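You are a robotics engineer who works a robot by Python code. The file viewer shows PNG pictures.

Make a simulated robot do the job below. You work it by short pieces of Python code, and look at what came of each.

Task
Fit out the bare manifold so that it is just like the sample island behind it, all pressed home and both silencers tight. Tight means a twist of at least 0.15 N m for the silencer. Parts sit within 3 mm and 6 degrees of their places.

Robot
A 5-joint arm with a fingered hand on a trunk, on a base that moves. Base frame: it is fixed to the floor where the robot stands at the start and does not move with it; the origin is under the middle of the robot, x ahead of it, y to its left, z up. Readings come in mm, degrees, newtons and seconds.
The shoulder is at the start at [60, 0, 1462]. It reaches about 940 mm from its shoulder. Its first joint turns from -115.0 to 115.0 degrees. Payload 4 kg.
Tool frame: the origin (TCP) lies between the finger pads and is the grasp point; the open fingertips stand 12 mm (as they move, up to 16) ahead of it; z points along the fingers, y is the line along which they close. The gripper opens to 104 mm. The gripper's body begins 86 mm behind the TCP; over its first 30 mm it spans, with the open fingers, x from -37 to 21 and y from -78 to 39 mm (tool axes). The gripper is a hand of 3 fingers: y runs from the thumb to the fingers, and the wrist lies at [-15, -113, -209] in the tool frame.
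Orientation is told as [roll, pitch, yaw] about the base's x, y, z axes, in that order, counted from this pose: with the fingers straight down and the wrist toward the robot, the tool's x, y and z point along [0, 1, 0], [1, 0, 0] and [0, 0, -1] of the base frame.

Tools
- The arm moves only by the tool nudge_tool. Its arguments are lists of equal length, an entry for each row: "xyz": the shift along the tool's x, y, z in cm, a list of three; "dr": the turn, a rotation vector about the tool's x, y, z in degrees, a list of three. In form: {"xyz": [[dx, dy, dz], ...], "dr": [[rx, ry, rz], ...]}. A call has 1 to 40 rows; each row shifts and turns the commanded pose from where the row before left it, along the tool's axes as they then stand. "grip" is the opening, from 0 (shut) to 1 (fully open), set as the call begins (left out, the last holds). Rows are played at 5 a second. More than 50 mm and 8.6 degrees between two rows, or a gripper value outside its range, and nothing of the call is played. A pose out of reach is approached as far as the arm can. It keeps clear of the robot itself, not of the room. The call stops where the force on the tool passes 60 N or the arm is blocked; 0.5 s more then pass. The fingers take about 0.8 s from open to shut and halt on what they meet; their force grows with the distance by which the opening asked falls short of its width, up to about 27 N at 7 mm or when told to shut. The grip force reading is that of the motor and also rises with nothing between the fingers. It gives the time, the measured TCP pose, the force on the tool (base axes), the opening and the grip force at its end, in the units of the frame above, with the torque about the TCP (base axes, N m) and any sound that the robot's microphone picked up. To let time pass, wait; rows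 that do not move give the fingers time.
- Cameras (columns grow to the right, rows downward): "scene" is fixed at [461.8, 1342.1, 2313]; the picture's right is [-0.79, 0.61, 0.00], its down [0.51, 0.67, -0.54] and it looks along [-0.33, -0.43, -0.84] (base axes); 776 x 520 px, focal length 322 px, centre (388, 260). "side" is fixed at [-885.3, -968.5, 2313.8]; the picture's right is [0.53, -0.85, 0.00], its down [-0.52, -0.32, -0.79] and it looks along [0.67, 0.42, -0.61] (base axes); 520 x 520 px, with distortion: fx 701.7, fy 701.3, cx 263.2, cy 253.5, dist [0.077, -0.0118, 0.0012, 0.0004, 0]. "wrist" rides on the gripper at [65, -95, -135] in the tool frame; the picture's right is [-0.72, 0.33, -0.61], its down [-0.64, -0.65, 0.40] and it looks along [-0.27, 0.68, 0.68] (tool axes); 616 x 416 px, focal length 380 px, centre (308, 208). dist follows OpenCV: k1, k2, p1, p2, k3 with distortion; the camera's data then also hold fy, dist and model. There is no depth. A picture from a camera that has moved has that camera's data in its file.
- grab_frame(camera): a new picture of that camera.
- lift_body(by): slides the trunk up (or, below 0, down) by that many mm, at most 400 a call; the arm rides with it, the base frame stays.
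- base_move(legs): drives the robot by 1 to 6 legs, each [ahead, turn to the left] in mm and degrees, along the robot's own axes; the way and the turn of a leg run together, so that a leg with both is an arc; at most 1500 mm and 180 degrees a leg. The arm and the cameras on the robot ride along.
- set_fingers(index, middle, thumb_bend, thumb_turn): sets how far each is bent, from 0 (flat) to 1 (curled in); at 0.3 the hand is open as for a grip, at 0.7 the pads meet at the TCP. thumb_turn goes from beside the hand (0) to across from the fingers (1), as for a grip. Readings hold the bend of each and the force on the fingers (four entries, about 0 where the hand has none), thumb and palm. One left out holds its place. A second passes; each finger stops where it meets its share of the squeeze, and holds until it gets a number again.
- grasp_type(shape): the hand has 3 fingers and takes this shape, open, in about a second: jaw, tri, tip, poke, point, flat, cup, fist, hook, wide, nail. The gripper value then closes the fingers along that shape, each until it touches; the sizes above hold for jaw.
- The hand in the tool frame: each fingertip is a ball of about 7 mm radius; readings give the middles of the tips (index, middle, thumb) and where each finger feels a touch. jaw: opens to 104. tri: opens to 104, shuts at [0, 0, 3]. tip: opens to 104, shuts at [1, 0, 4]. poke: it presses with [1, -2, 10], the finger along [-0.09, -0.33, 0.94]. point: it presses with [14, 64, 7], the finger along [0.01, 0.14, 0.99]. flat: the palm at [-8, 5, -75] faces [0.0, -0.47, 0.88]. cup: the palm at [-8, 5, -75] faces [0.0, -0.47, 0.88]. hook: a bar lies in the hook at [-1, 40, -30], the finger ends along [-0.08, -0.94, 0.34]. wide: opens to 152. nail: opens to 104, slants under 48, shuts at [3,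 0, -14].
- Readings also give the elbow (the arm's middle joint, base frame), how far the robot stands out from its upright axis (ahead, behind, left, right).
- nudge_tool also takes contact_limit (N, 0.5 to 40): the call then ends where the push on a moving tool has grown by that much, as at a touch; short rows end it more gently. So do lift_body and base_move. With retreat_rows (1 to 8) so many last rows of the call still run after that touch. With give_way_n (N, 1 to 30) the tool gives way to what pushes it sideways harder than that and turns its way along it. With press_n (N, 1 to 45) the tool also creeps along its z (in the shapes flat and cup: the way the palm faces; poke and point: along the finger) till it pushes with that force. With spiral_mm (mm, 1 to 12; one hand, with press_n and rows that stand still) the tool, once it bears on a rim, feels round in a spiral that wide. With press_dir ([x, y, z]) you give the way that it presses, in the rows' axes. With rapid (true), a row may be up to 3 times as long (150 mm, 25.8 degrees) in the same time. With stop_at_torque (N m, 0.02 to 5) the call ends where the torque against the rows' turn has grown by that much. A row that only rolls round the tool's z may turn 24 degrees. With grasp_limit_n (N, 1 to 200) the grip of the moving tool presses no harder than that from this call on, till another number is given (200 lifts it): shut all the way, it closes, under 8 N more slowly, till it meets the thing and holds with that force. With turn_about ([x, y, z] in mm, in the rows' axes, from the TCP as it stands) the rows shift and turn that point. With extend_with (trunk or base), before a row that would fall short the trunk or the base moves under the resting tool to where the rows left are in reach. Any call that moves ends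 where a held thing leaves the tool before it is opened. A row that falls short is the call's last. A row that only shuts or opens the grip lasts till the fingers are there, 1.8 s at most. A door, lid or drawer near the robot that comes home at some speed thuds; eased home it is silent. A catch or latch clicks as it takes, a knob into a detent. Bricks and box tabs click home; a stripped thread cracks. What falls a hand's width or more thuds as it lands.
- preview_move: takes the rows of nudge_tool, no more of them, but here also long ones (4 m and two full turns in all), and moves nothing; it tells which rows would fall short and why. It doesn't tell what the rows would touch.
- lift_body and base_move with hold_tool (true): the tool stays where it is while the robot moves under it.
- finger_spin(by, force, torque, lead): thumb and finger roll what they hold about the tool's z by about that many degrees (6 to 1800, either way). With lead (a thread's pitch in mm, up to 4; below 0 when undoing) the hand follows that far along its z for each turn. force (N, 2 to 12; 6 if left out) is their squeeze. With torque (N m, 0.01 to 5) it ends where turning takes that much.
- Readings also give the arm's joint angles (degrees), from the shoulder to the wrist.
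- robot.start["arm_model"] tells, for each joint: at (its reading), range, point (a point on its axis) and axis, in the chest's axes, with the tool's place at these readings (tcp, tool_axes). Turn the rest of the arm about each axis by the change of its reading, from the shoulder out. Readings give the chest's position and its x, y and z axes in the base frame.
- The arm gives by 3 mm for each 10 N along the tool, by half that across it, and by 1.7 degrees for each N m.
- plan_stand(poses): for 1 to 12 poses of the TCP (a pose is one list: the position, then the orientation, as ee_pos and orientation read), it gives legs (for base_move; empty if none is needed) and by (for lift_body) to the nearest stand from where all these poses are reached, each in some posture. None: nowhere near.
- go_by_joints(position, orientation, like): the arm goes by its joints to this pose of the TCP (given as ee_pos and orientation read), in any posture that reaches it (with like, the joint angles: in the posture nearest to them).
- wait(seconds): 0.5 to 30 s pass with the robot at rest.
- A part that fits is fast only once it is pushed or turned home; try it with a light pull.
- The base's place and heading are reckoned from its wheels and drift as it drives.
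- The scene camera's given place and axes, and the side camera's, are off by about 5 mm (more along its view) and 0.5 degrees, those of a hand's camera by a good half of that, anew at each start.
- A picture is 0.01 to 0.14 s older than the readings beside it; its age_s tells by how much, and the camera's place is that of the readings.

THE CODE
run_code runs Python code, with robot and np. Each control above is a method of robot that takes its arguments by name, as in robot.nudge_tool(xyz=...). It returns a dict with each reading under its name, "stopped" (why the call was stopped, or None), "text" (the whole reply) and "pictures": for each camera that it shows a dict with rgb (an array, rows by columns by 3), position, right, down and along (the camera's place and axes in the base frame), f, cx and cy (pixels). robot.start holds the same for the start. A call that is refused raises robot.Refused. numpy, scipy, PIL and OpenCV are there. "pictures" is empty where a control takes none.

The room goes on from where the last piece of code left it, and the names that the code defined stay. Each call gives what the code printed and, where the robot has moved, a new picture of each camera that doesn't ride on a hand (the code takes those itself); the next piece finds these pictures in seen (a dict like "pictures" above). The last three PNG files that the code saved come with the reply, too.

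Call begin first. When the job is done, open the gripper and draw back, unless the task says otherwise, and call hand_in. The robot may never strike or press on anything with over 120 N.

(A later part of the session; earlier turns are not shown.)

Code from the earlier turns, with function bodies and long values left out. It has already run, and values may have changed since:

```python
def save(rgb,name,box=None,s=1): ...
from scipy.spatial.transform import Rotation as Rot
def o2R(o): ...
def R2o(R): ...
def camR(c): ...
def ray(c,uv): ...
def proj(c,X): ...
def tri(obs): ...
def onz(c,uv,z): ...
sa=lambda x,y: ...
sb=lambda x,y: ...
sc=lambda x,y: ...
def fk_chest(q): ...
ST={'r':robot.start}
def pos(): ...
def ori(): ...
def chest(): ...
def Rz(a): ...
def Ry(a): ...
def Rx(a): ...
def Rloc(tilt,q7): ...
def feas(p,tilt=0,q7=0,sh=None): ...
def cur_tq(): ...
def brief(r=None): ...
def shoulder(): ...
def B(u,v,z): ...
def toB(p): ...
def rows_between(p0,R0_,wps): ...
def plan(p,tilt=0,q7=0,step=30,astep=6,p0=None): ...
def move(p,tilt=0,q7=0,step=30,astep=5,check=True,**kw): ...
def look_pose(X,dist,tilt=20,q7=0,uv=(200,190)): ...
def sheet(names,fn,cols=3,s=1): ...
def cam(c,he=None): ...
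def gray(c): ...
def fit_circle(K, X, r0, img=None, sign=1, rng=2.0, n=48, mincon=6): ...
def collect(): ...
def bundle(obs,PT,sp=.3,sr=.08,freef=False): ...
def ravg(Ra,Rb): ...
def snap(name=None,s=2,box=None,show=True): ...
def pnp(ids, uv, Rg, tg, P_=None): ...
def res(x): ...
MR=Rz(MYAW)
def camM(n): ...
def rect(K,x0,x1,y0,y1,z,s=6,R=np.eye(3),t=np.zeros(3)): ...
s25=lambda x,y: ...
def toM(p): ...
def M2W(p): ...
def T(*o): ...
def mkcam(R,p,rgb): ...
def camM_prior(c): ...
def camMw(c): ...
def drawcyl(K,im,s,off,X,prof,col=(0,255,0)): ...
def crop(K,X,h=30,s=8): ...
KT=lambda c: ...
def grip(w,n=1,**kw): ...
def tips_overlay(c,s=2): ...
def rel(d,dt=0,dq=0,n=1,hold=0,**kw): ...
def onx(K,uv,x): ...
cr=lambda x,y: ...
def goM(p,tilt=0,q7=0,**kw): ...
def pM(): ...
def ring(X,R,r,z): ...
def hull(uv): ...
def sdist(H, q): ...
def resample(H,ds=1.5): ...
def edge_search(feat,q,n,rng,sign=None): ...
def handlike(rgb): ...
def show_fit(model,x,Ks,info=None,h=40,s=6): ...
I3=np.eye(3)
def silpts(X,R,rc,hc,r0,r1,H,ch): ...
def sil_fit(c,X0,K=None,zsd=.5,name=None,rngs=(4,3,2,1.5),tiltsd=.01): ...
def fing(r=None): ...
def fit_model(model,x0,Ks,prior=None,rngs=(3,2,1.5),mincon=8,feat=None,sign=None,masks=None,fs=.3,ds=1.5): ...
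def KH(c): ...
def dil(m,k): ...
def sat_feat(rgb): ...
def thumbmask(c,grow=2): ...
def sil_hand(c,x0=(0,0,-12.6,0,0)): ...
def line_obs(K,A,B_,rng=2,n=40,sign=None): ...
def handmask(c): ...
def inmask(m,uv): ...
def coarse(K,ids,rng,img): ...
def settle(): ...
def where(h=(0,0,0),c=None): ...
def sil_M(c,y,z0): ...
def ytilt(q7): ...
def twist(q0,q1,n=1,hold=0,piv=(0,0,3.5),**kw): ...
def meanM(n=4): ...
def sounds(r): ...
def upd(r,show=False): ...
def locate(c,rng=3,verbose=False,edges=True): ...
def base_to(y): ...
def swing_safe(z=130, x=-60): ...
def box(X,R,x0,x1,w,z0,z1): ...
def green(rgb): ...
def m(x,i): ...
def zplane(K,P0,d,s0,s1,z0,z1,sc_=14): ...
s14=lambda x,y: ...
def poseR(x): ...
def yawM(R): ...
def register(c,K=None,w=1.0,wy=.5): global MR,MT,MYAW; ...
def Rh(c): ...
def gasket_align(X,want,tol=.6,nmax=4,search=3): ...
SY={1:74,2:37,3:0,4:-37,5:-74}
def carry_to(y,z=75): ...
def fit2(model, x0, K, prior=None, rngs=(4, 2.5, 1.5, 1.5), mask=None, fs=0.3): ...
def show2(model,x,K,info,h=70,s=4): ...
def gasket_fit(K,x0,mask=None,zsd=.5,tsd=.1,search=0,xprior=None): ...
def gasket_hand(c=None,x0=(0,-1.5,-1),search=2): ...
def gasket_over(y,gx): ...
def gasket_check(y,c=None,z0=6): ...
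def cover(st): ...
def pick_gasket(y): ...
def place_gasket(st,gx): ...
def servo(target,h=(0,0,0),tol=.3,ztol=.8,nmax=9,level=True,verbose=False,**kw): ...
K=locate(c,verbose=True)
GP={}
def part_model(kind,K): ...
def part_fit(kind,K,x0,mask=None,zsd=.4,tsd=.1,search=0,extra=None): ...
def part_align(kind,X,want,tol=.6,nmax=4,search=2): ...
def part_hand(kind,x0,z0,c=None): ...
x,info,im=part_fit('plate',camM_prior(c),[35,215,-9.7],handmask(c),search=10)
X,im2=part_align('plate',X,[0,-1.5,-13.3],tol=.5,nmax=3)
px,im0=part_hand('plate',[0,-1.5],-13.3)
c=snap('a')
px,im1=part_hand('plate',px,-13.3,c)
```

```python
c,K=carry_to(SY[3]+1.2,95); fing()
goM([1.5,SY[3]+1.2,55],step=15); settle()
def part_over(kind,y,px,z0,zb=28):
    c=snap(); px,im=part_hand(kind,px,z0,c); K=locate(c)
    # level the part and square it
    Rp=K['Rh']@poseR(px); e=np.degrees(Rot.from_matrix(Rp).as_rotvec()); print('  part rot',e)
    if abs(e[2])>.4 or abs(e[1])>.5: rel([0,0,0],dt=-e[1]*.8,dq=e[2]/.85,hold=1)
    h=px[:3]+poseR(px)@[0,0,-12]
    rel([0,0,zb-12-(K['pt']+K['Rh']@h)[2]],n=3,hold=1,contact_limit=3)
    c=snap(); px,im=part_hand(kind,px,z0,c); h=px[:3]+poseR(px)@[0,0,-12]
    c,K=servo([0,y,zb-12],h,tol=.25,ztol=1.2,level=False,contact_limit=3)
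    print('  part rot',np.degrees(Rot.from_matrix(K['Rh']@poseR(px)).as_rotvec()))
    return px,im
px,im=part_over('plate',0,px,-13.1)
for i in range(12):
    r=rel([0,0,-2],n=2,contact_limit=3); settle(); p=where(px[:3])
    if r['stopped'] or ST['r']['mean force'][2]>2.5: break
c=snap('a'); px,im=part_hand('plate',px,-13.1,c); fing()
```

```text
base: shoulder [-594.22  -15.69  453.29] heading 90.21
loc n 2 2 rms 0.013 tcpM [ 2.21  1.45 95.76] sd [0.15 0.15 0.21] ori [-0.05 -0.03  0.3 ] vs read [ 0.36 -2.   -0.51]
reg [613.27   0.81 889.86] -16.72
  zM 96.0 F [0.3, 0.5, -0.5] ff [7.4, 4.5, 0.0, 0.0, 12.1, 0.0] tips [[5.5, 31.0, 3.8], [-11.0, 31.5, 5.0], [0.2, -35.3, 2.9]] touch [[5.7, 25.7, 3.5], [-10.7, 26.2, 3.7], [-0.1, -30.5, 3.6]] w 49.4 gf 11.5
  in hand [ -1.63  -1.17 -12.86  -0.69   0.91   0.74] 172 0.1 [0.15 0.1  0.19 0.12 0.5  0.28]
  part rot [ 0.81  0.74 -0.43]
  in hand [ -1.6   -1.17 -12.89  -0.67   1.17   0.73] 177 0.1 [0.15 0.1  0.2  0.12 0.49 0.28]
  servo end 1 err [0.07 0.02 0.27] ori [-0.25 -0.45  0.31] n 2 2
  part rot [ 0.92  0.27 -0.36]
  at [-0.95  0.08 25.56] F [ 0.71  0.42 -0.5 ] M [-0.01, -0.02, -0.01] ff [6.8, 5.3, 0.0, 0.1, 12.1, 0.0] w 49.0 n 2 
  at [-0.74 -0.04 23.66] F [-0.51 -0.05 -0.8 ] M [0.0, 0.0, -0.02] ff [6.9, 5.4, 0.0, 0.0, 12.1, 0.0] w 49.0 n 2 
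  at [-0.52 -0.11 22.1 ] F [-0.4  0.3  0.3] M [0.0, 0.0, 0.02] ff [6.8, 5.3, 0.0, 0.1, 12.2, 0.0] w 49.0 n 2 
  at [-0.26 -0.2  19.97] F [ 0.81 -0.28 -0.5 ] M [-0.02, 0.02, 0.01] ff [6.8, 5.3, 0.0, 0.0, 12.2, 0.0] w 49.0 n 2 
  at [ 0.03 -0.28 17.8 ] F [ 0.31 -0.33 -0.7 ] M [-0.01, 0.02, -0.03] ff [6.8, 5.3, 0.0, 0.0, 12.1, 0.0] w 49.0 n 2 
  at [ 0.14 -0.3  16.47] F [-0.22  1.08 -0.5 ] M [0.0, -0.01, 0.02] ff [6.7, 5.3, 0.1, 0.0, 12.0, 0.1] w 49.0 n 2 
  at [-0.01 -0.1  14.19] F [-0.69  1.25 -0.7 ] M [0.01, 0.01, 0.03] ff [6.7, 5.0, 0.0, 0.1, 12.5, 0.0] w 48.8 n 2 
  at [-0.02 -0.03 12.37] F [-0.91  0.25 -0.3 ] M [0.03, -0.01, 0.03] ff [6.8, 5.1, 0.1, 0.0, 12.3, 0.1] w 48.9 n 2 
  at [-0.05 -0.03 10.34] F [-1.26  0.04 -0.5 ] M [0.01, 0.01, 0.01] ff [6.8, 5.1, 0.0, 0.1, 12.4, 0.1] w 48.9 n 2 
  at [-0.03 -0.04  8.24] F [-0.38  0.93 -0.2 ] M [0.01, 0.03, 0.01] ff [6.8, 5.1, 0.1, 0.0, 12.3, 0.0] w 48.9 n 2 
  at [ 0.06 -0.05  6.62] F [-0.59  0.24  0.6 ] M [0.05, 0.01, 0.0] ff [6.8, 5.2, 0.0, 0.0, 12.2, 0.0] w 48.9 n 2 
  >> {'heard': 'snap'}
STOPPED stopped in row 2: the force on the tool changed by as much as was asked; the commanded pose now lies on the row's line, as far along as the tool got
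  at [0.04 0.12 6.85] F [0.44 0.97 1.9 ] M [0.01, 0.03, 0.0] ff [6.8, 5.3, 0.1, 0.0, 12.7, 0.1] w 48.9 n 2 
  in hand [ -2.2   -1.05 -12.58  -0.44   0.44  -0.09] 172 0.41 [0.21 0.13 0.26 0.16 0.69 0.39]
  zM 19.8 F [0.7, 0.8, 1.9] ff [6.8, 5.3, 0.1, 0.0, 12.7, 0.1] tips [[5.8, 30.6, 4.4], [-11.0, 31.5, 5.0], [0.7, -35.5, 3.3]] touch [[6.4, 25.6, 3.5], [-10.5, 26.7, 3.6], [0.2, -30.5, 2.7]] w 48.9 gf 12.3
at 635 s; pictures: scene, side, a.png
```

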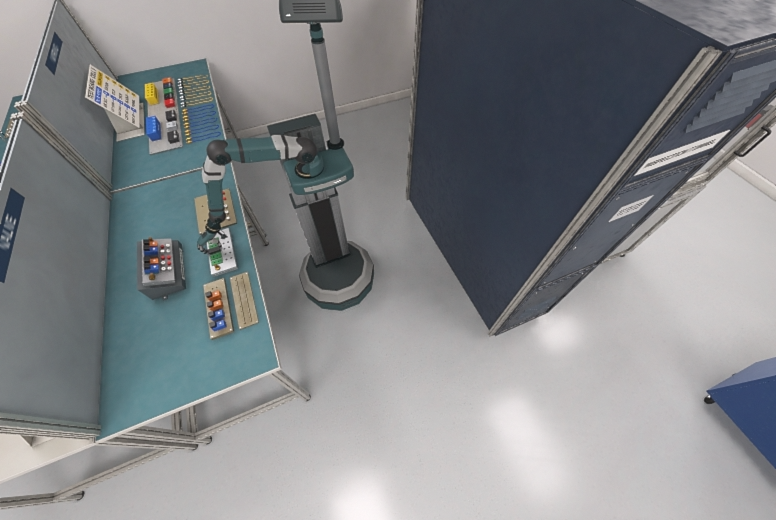

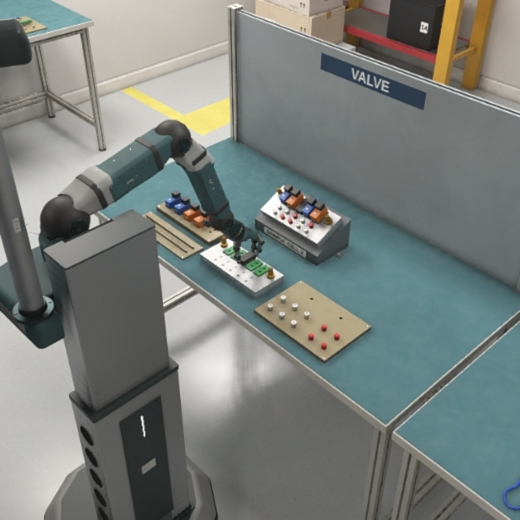

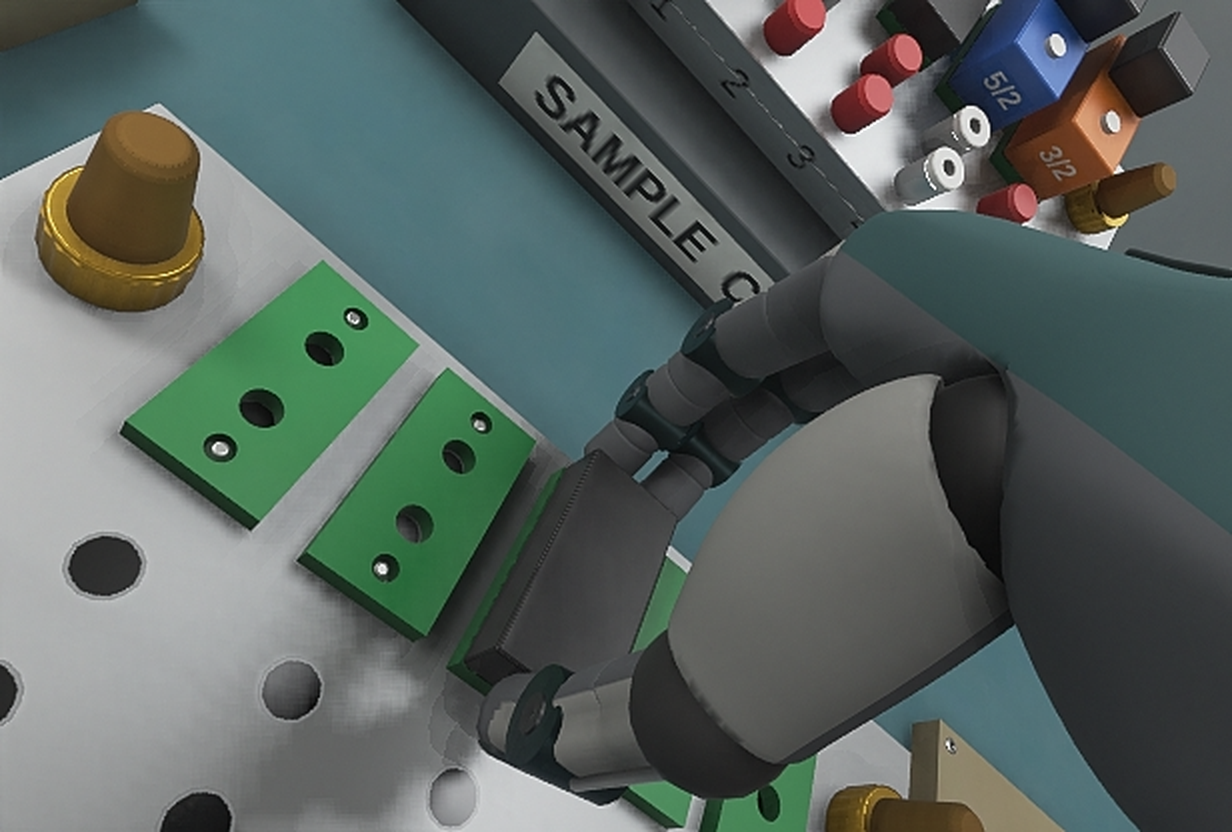

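```python
def part_M(kind,y,z0,c=None,tsd=1.5):
    c=c or snap(); K=locate(c)
    x,info,im=part_fit(kind,K,[0,y,z0],handmask(c) if ST['r']['gripper_width']>60 else thumbmask(c),zsd=3,tsd=tsd,extra=lambda x:np.r_[x[0]/.1,(x[1]-y)/.1]); print('  on manifold',x,info['mad'],info['n']); return x,im
grip(0,2,grasp_limit_n=200); fing()
for i in range(7):
    r=rel([0,0,-1]); settle(); p=where(px[:3])
    if ST['r']['mean force'][2]>16: break
x,im=part_M('plate',0,5.5); save(im,'b.png'); fing()
```

```text
zM 19.7 F [-0.1, 0.0, 2.1] ff [15.7, 10.1, 0.1, 0.0, 26.0, 0.0] tips [[5.9, 29.3, 3.8], [-10.5, 30.0, 3.8], [0.7, -35.5, 3.3]] touch [[4.9, 26.2, 4.4], [-10.8, 26.5, 4.1], [0.0, -29.4, 2.7]] w 46.0 gf 26.9
  at [-0.59  0.52  7.06] F [0.56 0.58 2.8 ] M [0.06, 0.13, 0.06] ff [16.1, 10.5, 0.1, 0.0, 26.1, 0.1] w 45.7 n 2 
  at [-0.54  0.66  6.95] F [-0.48 -1.19  5.4 ] M [0.04, 0.08, 0.02] ff [15.9, 10.3, 0.0, 0.1, 26.8, 0.1] w 45.5 n 2 
  at [-0.53  0.58  6.81] F [-1.31  0.55  5.7 ] M [0.07, 0.11, 0.07] ff [16.0, 10.4, 0.1, 0.0, 26.7, 0.1] w 45.4 n 2 
  at [-0.41  0.65  6.64] F [-2.14 -0.54  8.9 ] M [0.05, 0.11, 0.06] ff [15.8, 10.4, 0.0, 0.1, 27.6, 0.0] w 45.5 n 2 
  at [-0.35  0.71  6.5 ] F [-1.39 -0.94 11.  ] M [0.03, 0.18, 0.04] ff [15.8, 10.2, 0.0, 0.0, 28.1, 0.0] w 45.5 n 2 
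  at [-0.34  0.33  6.41] F [-1.4   0.83 12.8 ] M [0.06, 0.14, -0.04] ff [16.7, 10.7, 0.0, 0.0, 29.3, 0.0] w 45.6 n 2 
  at [-0.14  0.18  6.15] F [-3.1   1.99 15.1 ] M [0.05, 0.18, -0.03] ff [16.3, 10.5, 0.1, 0.1, 29.6, 0.0] w 45.6 n 2 
  on manifold [-0.07  0.04  7.12 -0.44 -1.24  0.44] 0.45 173
  zM 18.9 F [-2.4, 2.8, 15.1] ff [16.3, 10.5, 0.1, 0.1, 29.6, 0.0] tips [[5.9, 28.8, 4.0], [-11.7, 30.1, 2.7], [0.7, -35.5, 3.3]] touch [[6.6, 25.2, 4.2], [-11.0, 25.1, 3.2], [-0.6, -31.4, 2.8]] w 45.6 gf 26.8
at 642 s; pictures: scene, side, b.png
```

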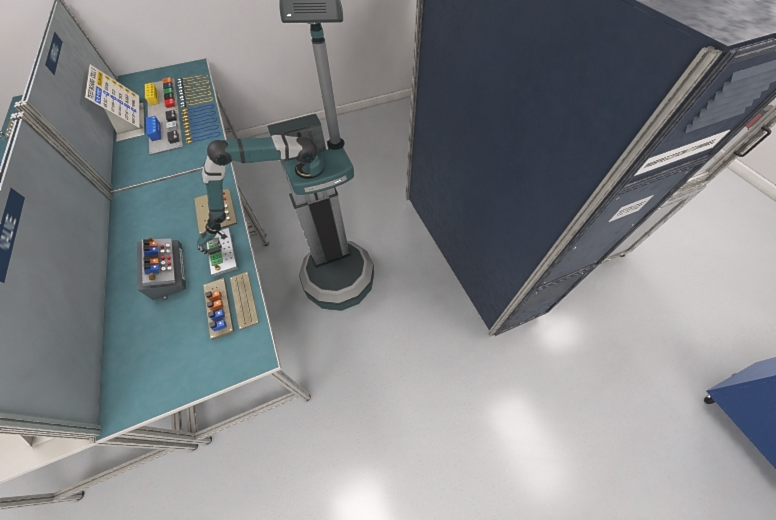

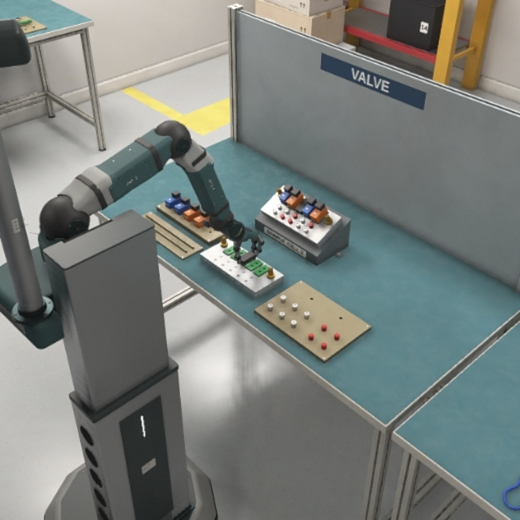

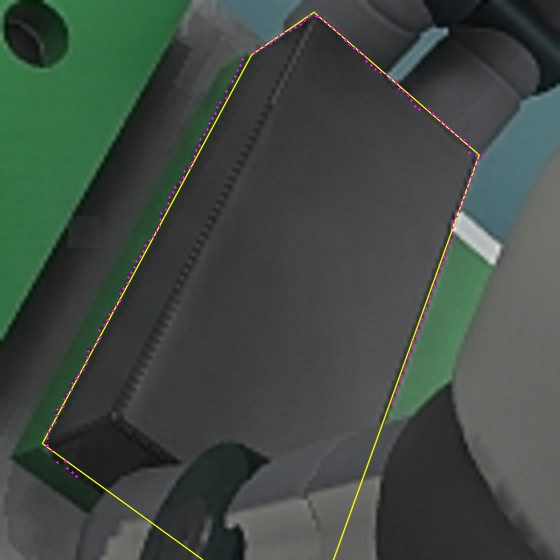

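```python
rel([0,0,5],n=2); settle(); where(px[:3])
for i in range(5):
    rel([0,0,1]); settle(); p=where(px[:3])
    if ST['r']['mean force'][2]<-3.5 or p[2]>8.5: break
rel([0,0,-1.5]); grip(60,3); grip(80,2); rel([0,0,35],n=3,hold=1)
c=snap(); x,im=part_M('plate',0,6.5,c); PL=[locate(c)]
goM([-120,-50,75],-20); settle(); c=snap('a',3,(0,0,420,330)); PL.append(locate(c,verbose=True))
goM([-60,-40,110],25); settle(); c=snap(); PL.append(locate(c,verbose=True))
def m(x,i): return [[box(np.r_[x[:2],0],Rz(x[2]),-x[3]/2,x[3]/2,x[4],x[5],x[6])]]
x,info=fit_model(m,[0,0,0,55.6,27.6,6,20],PL,feat=lambda a:np.sqrt(a.astype(float))*16,mincon=5); print(x,info['mad'],info['sd']); save(np.hstack(show_fit(m,x,PL,info,h=60,s=5)),'b.png')
```

```text
at [-0.29  0.23  6.78] F [-0.81  1.32  4.8 ] M [0.06, 0.08, -0.07] ff [16.1, 10.8, 0.0, 0.1, 28.3, 0.0] w 44.9 n 2 
  at [-0.4   0.23  6.94] F [-0.04  0.82  2.8 ] M [0.08, 0.02, -0.07] ff [16.2, 10.7, 0.0, 0.0, 27.7, 0.0] w 44.8 n 2 
  at [-0.63  0.28  6.97] F [-0.81  0.28  2.6 ] M [0.0, 0.04, -0.03] ff [16.9, 9.7, 0.0, 0.1, 27.4, 0.0] w 44.1 n 2 
  at [-0.77  0.24  7.14] F [-1.33  0.96  0.4 ] M [0.02, 0.02, -0.01] ff [16.8, 9.7, 0.1, 0.1, 27.1, 0.0] w 44.6 n 2 
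  at [-0.83  0.24  7.37] F [-0.45  0.8  -1.5 ] M [0.02, 0.01, -0.02] ff [16.6, 9.5, 0.1, 0.0, 26.7, 0.0] w 44.4 n 2 
  at [-0.79  0.27  7.55] F [-1.07  0.1  -4.9 ] M [0.0, 0.02, -0.03] ff [16.3, 9.2, 0.0, 0.0, 26.4, 0.0] w 44.3 n 2 
  on manifold [ 0.08  0.1   6.43  0.32 -0.29 -1.51] 0.2 200
loc n 9 4 rms 0.029 tcpM [-119.24  -50.28   76.44] sd [0.09 0.08 0.08] ori [ -0.11 -20.11  -5.92] vs read [ 0.02  0.29 -0.23]
loc n 10 3 rms 0.034 tcpM [-59.8  -40.09 109.87] sd [0.16 0.12 0.08] ori [-0.02 24.97 -4.13] vs read [-0.55  0.09  0.19]
[ 0.19 -0.01  0.09 55.78 27.5   5.7  19.48] 0.2199795177764372 [0.07 0.03 0.08 0.13 0.06 0.17 0.13]
at 656 s; pictures: scene, side, a.png, b.png
```

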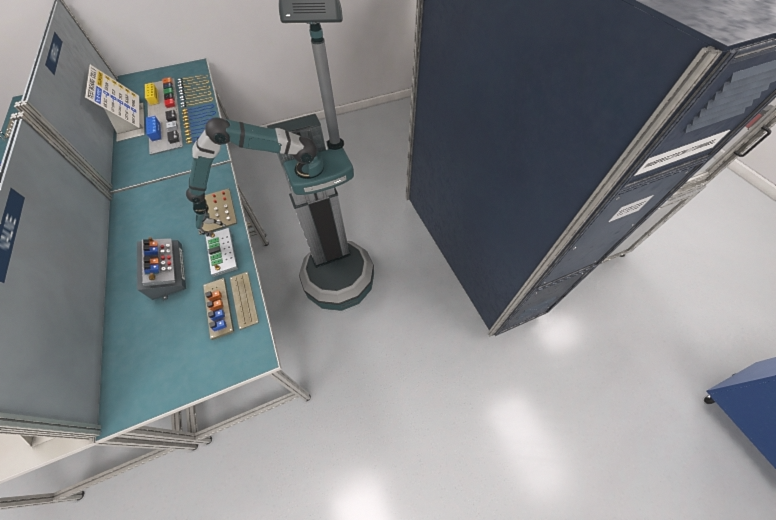

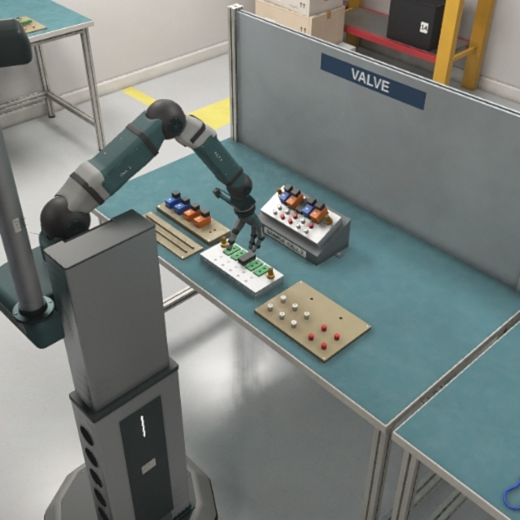

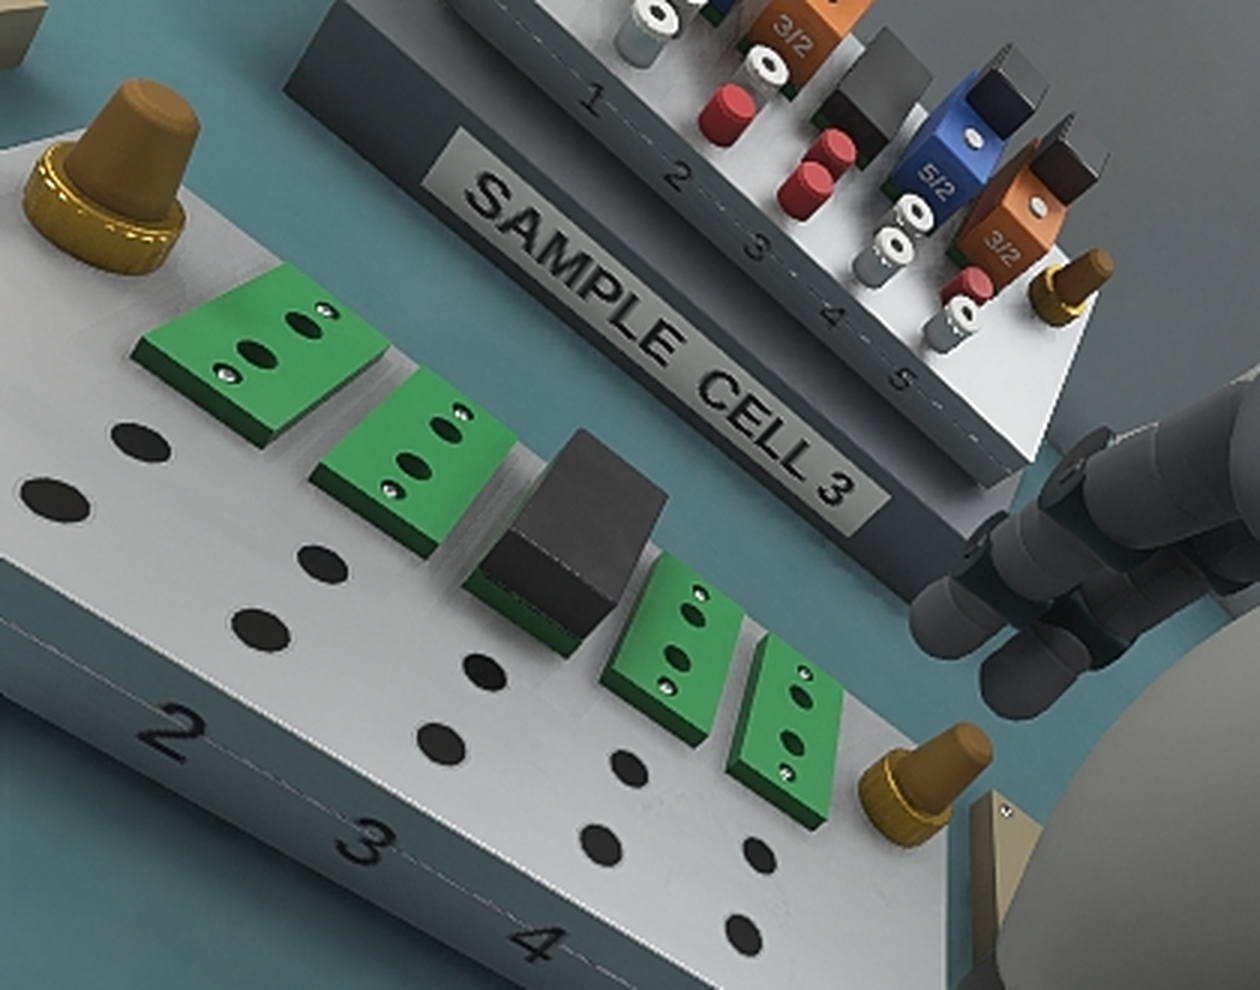

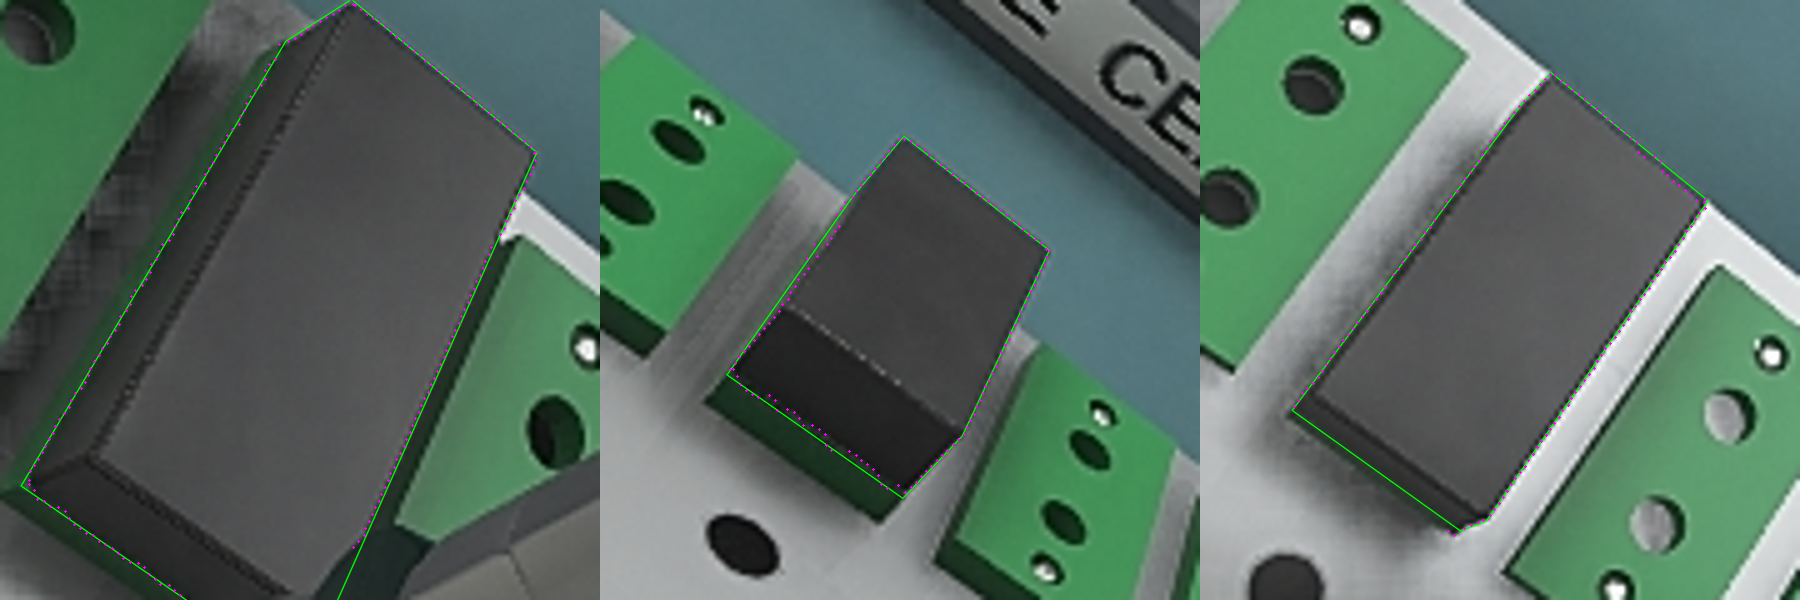

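```python
register(c,PL[-1])
goM([-100,100,150]); goM([-250,310,150]); goM([-450,430,150]); brief()
bc=toM(chest()[0]); hd=np.degrees(np.arctan2(*(MR.T@chest()[1][:,0])[1::-1])); print(bc,hd)
r=upd(robot.base_move(legs=[[float(-500-bc[1]),0],[0,float(-hd)]])); print(r['stopped']); brief()
bc=toM(chest()[0]); print(bc,toM(shoulder()),pM(),r['stands out'])
```

```text
reg [612.79   1.   889.9 ] -16.77
t 661.7 p [304.3, 543.7, 1041.1] o [0.1, -0.2, 53.1] F [-0.2, 0.1, 0.5] M [-0.02, 0.03, 0.01] w 81.5 gf 0.1 stop None q [20.1, 37.8, 0.0, 129.4, 0.0, -24.2, 0.3] base [25.5, 98.7, 73.4]
[-594.67  -74.55  453.6 ] 90.34296787400562
None
t 668.0 p [346.1, -590.6, 1041.3] o [0.2, -0.1, -36.7] F [0.4, -0.1, 0.1] M [-0.01, 0.02, -0.01] w 81.5 gf 0.3 stop None q [20.0, 37.9, 0.0, 129.3, 0.0, -24.3, 0.5] base [-97.4, -313.1, -16.4]
[-590.79 -502.64  452.1 ] [-530.79 -502.22  452.1 ] [ -84.65 -643.39  151.4 ] [572.0, 286.0, 326.0, 326.0]
at 668 s; pictures: scene, side
```

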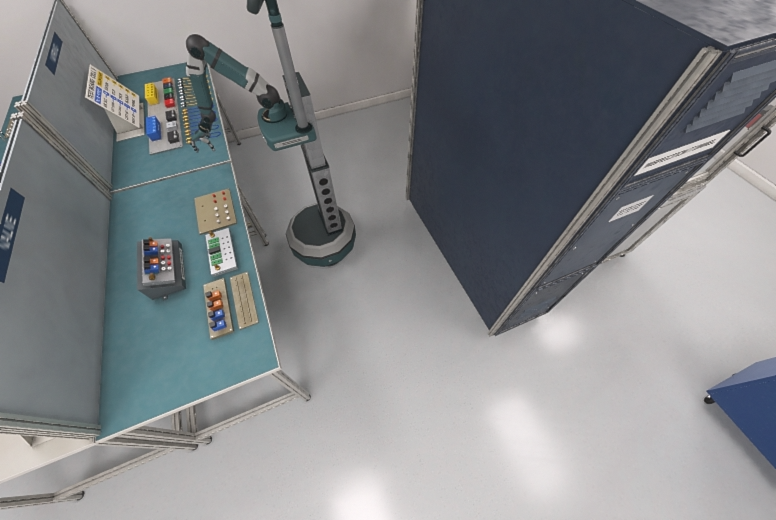

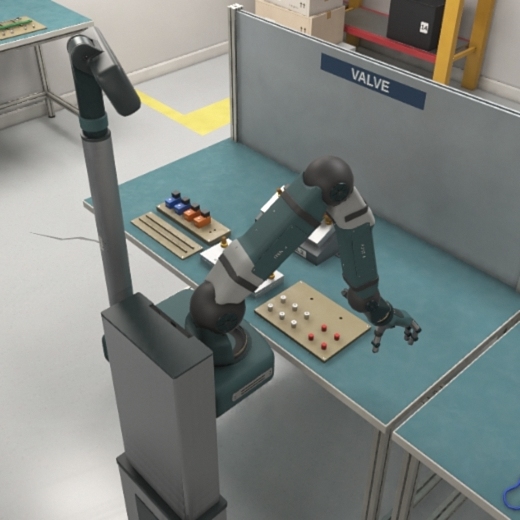

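```python
goM([-80,-350,150])
r=upd(robot.base_move(legs=[[88,0]])); print(r['stopped'],toM(shoulder()))
upd(robot.grasp_type(shape='tip')); grip(34)
goM([-30,-120,150]); goM([-20,-70,110],10); settle(); c=snap('a'); K=locate(c,rng=20,verbose=True); register(c,K,wy=1); brief(); print(toM(shoulder()))
```

```text
None [-446.04 -501.38  453.02]
loc n 10 4 rms 0.021 tcpM [-19.26 -69.8  111.31] sd [0.15 0.09 0.13] ori [ 0.04 10.11 43.72] vs read [-2.2   0.12 -0.64]
reg [610.31   2.01 889.77] -16.39
t 678.1 p [572.7, -60.3, 1000.7] o [0.0, 10.1, 27.3] F [0.9, 0.5, -0.2] M [-0.01, 0.0, -0.01] w 35.0 gf 0.0 stop None q [-43.8, 56.1, 0.0, 90.3, 0.0, 6.7, 0.1] base [-15.4, -333.1, -16.3]
[-444.7  -501.71  453.03]
at 678 s; pictures: scene, side, a.png
```

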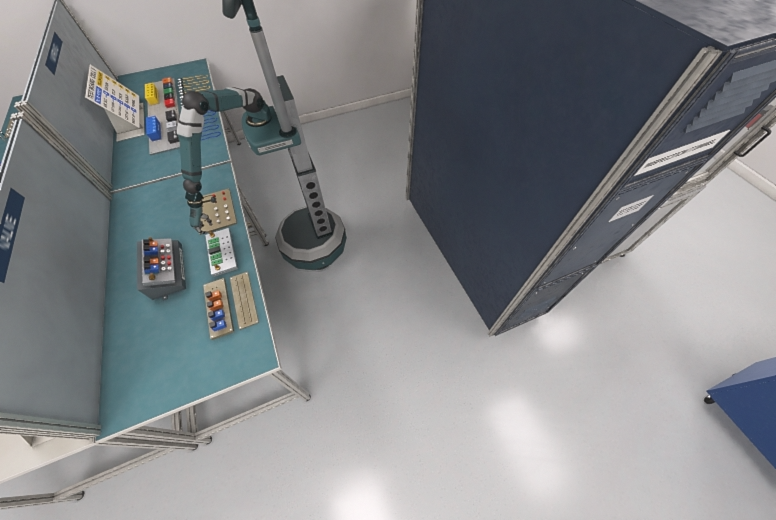

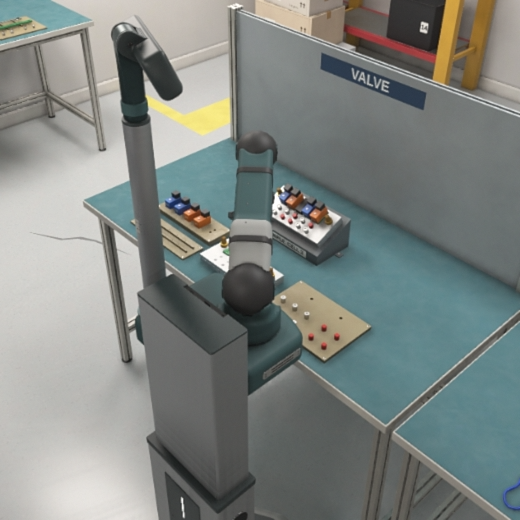

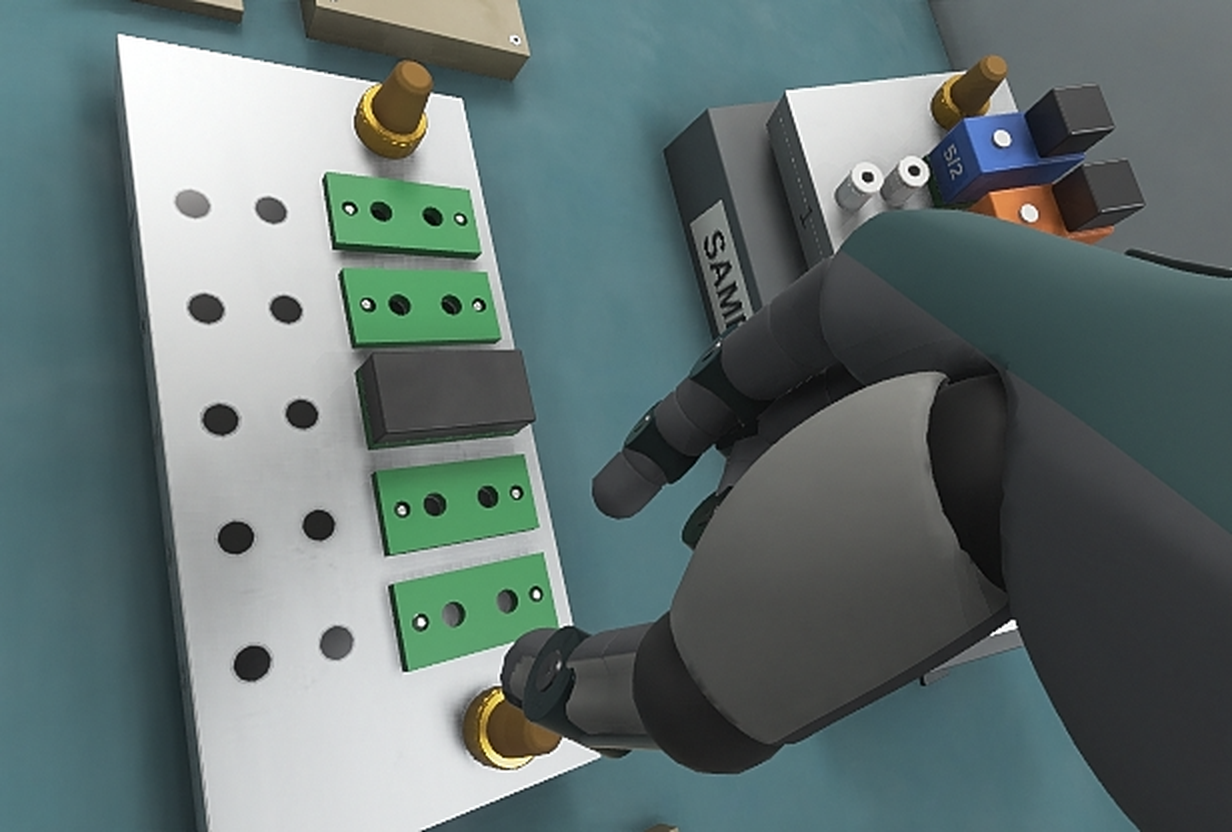

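```python
FIT=[np.array([x,y,-18.]) for x in(-95,-40) for y in(-210,-260,-310)]
PLUG=[np.array([x,y,-18.]) for x in(-95,-40) for y in(-380,-430)]
goM([-40,-250,100])
VK=[]
for p,t in(([-20,-380,70],20),([-70,-390,40],-10),([-40,-380,30],0)):
    goM(p,t); settle(); c=snap(); VK.append(camM_prior(c))
def plugpts(X,R,r,H,ch): return [np.vstack([ring(X,R,r,0),ring(X,R,r,H-ch),ring(X,R,r-ch,H)])]
def redf(rgb):
    f=rgb.astype(float); return (f[...,0]-f[...,1])/(f[...,0]+f[...,1]+20)*200
def m(x,i): return [plugpts(np.r_[x[:2],-18]+x[5+3*i:8+3*i],I3,*x[2:5])]
x,info=fit_model(m,np.r_[-40,-380,8,14.5,1.2,np.zeros(9)],VK,prior=lambda x:x[5:]/.4,rngs=(5,3,2,1.5)); print('plug',x,info['mad'],info['sd'][:5]); o1=show_fit(m,x,VK,info,h=30,s=8); PLD=tuple(x[2:5])
def m2(x,i):
    X=np.r_[x[:2],-18]+x[6+3*i:9+3*i]; return [[np.vstack([ring(X,I3,x[2],0),ring(X,I3,x[2],x[3]-1)])],[ring(X,I3,x[4],x[3])],[ring(X,I3,x[5],x[3])]]
x,info=fit_model(m2,np.r_[-40,-310,8,18,7.8,3,np.zeros(9)],VK,prior=lambda x:x[6:]/.4,rngs=(4,3,2,1.5)); print('fit',x,info['mad'],info['sd'][:6]); o2=show_fit(m2,x,VK,info,h=30,s=8)
save(np.vstack([np.hstack(o1),np.hstack(o2)]),'b.png'); snap('a')
```

```text
plug [ -39.5  -380.32    7.62   22.3     8.04   -0.06    0.23   -0.09    0.38   -0.04    0.4    -0.31   -0.18   -0.15] 0.1023930212434481 [0.27 0.24 0.03 0.2  0.21]
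fit [ -39.31 -310.46    7.68   18.2     7.75    3.     -0.18    0.07   -0.03    0.48    0.      0.44   -0.3    -0.07   -0.22] 0.19393151153244398 [0.27 0.24 0.04 0.12 0.03 0.04]
at 686 s; pictures: scene, side, b.png, a.png
```

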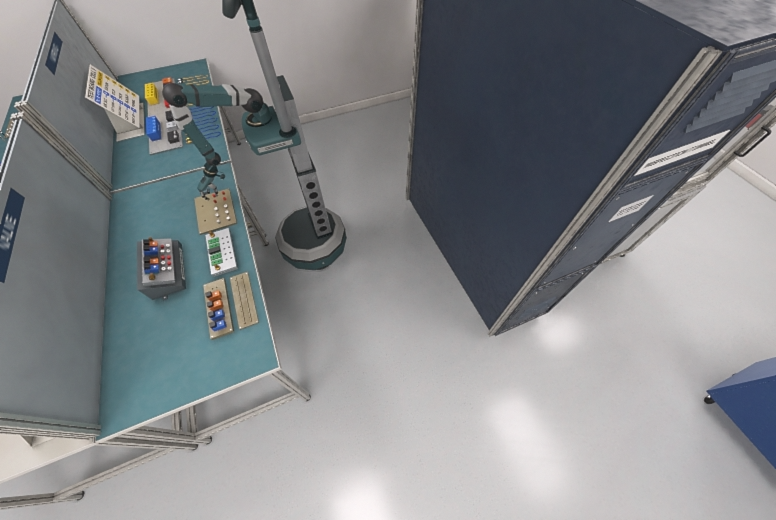

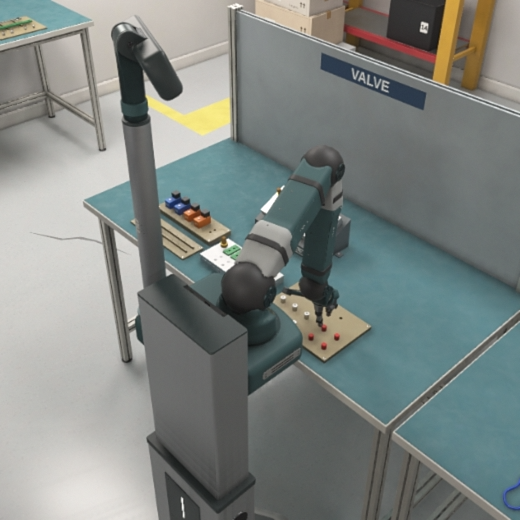

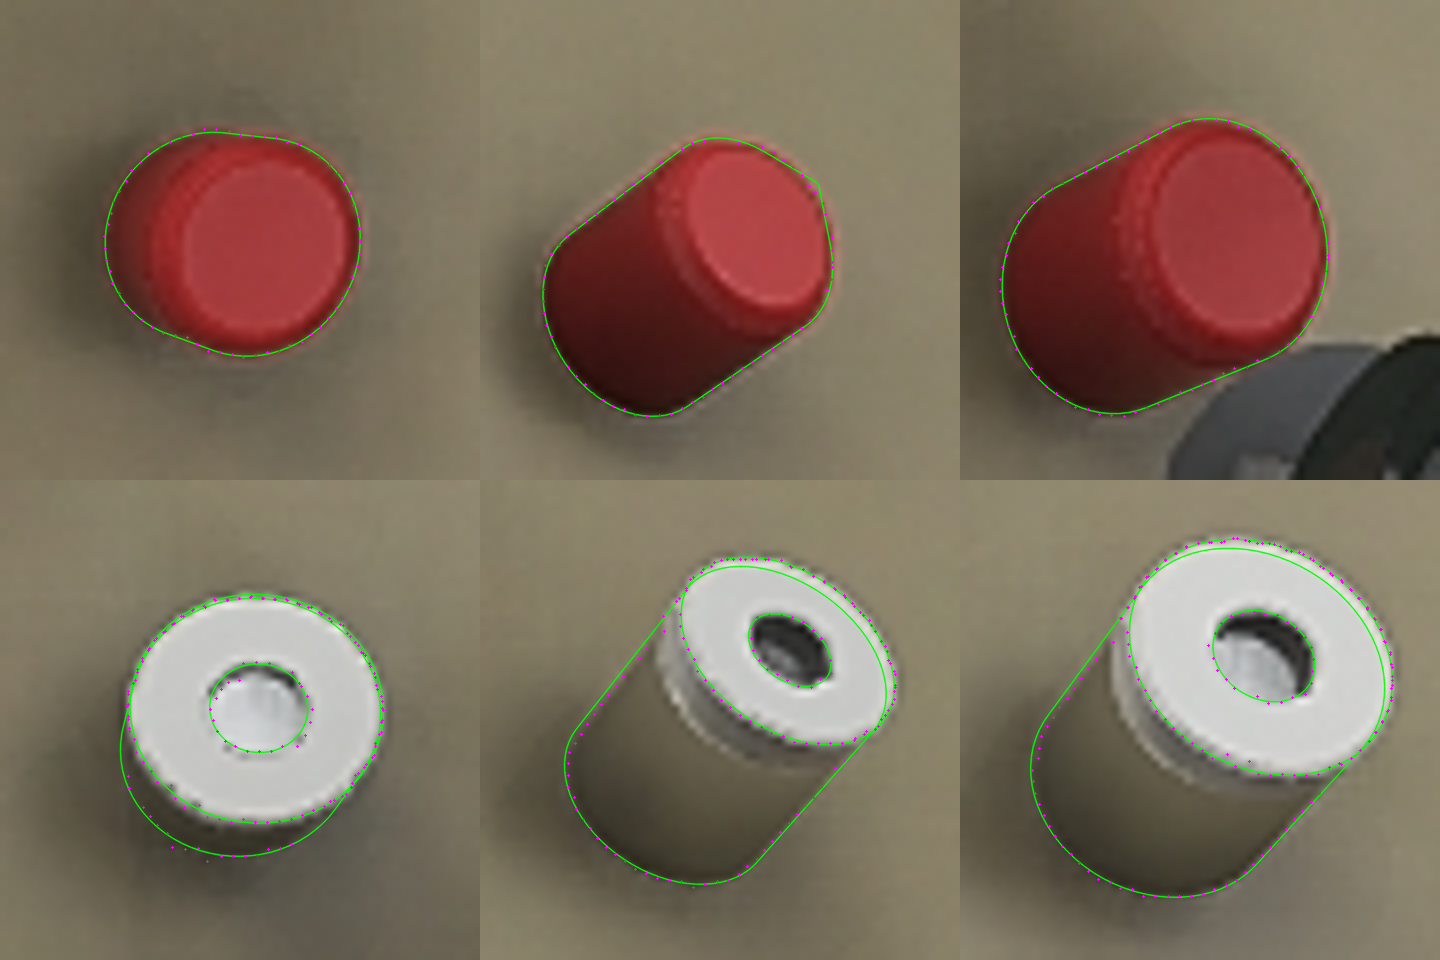

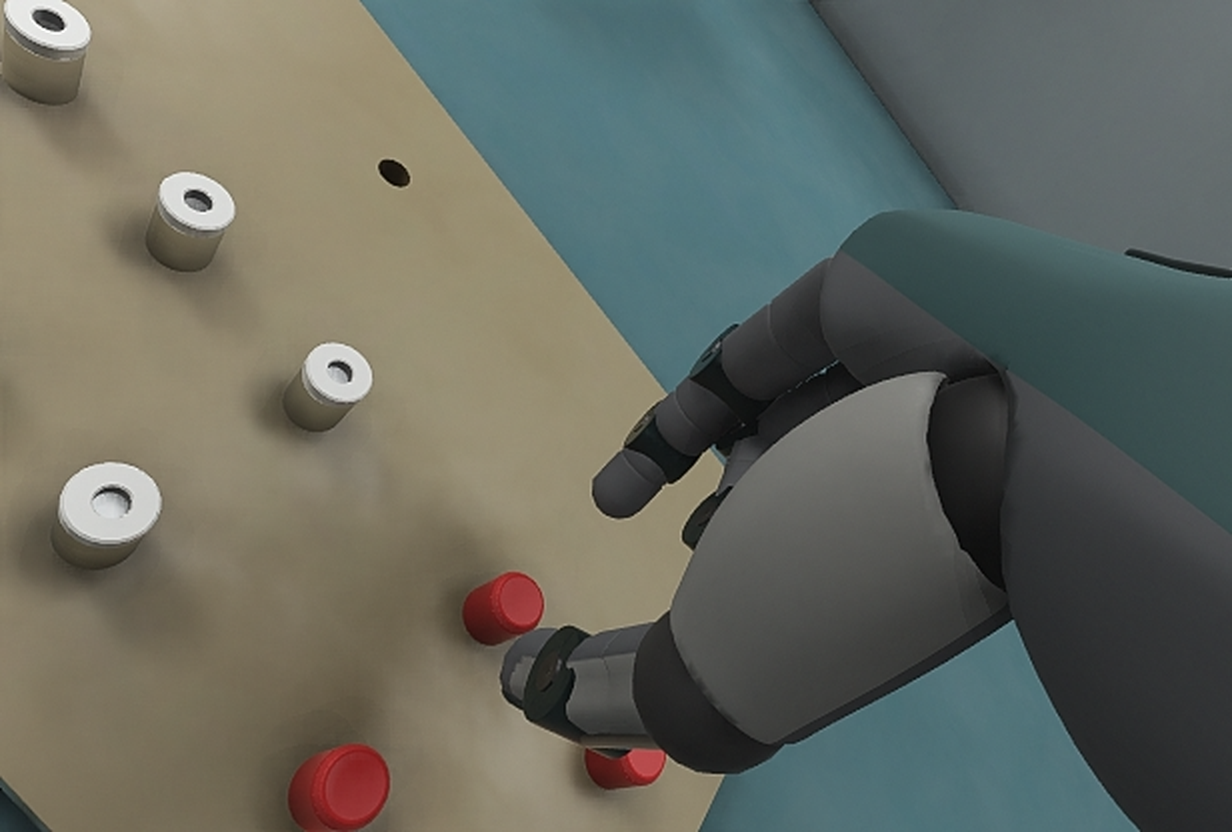

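```python
def round_model(kind,K):
    F=K['rgb'].astype(float); Fg=np.sqrt(F)*16
    if kind=='plug':
        RF=redf(K['rgb'])
        def m(x):
            R=poseR(x); return [([np.vstack([ring(x[:3],R,7.62,0),ring(x[:3],R,7.62,14.3),ring(x[:3],R,6,15.9)])],Fg,None,6,1.)]
    else:
        W=F.min(2)
        def m(x):
            R=poseR(x); return [([np.vstack([ring(x[:3],R,7.68,0),ring(x[:3],R,7.75,18.1)])],Fg,None,5,.6),([ring(x[:3],R,7.75,18.2)],W,-1,12,1.),([ring(x[:3],R,3.0,18.2)],W,1,15,.7)]
    return m
def round_fit(kind,K,x0,mask=None,zsd=.3,tsd=.1,extra=None,rngs=(5,3,2,1.5)):
    x=np.array(list(x0)+[0]*(6-len(x0)),float); x00=x.copy(); m=round_model(kind,K)
    x,info=fit2(m,x,K,prior=lambda x:np.r_[(x[2]-x00[2])/zsd,x[3],x[4:]/tsd,[] if extra is None else extra(x)],mask=mask,rngs=rngs)
    return x,info,show2(m,x,K,info,h=35,s=8)
def round_align(kind,X,want,tol=.5,nmax=4):
    for i in range(nmax):
        c=snap(); x,info,im=round_fit(kind,camM_prior(c),X,thumbmask(c)); X=np.r_[x[:2],X[2]]
        d=x[:3]-(toM(c['p'])+Rh(c)@np.array(want)); print('  align',d,info['n'],info['mad'],'at',x[:3])
        assert info['mad']<.5 and info['n']>25
        if np.linalg.norm(d)<tol or i==nmax-1: break
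        if np.linalg.norm(d)<1.3: d=d*.7
        rel(d,n=max(1,int(np.linalg.norm(d)/6)),hold=1,contact_limit=2.5)
    return X,im,Rh(c).T@(x[:3]-toM(c['p']))
def round_hand(kind,x0,z0,c=None):
    c=c or snap(); x,info,im=round_fit(kind,KH(c),[x0[0],x0[1],z0],thumbmask(c,1),zsd=.2,tsd=1.5,rngs=(4,2.5,1.5,1.5)); print('  in hand',x,info['n'],info['mad'],info['sd']); return x,im
def pick_round(kind,X):
    if pM()[2]<55: rel([0,0,60-pM()[2]],n=2)
    grip(32); goM([X[0],X[1],60]); goM([X[0],X[1],22],contact_limit=3)
    X,im,h=round_align(kind,X,[0,0,-22],tol=1,nmax=2)
    X,im,h=round_align(kind,X,[0,0,-14],tol=.5,nmax=5)
    grip(0,4,grasp_limit_n=10); fing(); x,im0=round_hand(kind,h,h[2])
    r=rel([0,0,18],n=8,contact_limit=8); rel([0,0,55],n=2,hold=1); fing()
    x,im1=round_hand(kind,x,h[2]); assert 8<ST['r']['gripper_width']<17
    return x,h[2],np.hstack([im,im0,im1])
rx,rz,im=pick_round('plug',PLUG[2]); save(im,'b.png'); snap('a')
```

```text
align [  0.13  -1.83 -17.53] 61 0.11 at [ -40.09 -379.69  -18.06]
  align [ 0.79 -0.54  0.29] 77 0.16 at [ -39.98 -379.82  -18.12]
  align [ 0.77 -0.52 -7.72] 76 0.16 at [ -39.99 -379.83  -18.12]
  align [1.1  0.17 0.11] 92 0.2 at [ -38.88 -380.09  -17.94]
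  align [-0.22  0.58  0.28] 93 0.18 at [ -39.52 -379.66  -17.96]
  align [-0.1   0.22 -0.39] 91 0.18 at [ -39.05 -379.96  -17.89]
  zM -4.2 F [0.0, 0.4, 0.1] ff [8.6, 0.0, 0.0, 0.0, 9.0, 0.0] tips [[0.2, 13.4, 3.4], [-9.7, -3.3, -55.0], [-0.1, -11.7, 2.6]] touch [[0.9, 8.0, 2.8], None, [-0.2, -6.5, 3.1]] w 12.8 gf 9.7
  in hand [  1.31  -0.02 -14.36  -0.01  -1.02   0.66] 42 0.2 [0.24 0.13 0.2  1.   0.87 1.27]
  zM 68.1 F [0.5, 0.1, -0.3] ff [8.7, 0.0, 0.0, 0.0, 8.7, 0.0] tips [[0.2, 13.4, 3.4], [-9.2, -2.3, -59.3], [-0.1, -11.7, 2.6]] touch [[0.8, 7.7, 3.0], None, [-0.6, -6.8, 2.2]] w 12.8 gf 10.4
  in hand [  1.46  -0.18 -14.36  -0.04  -0.79   0.88] 42 0.24 [0.23 0.13 0.2  1.   0.92 1.26]
at 699 s; pictures: scene, side, b.png, a.png
```

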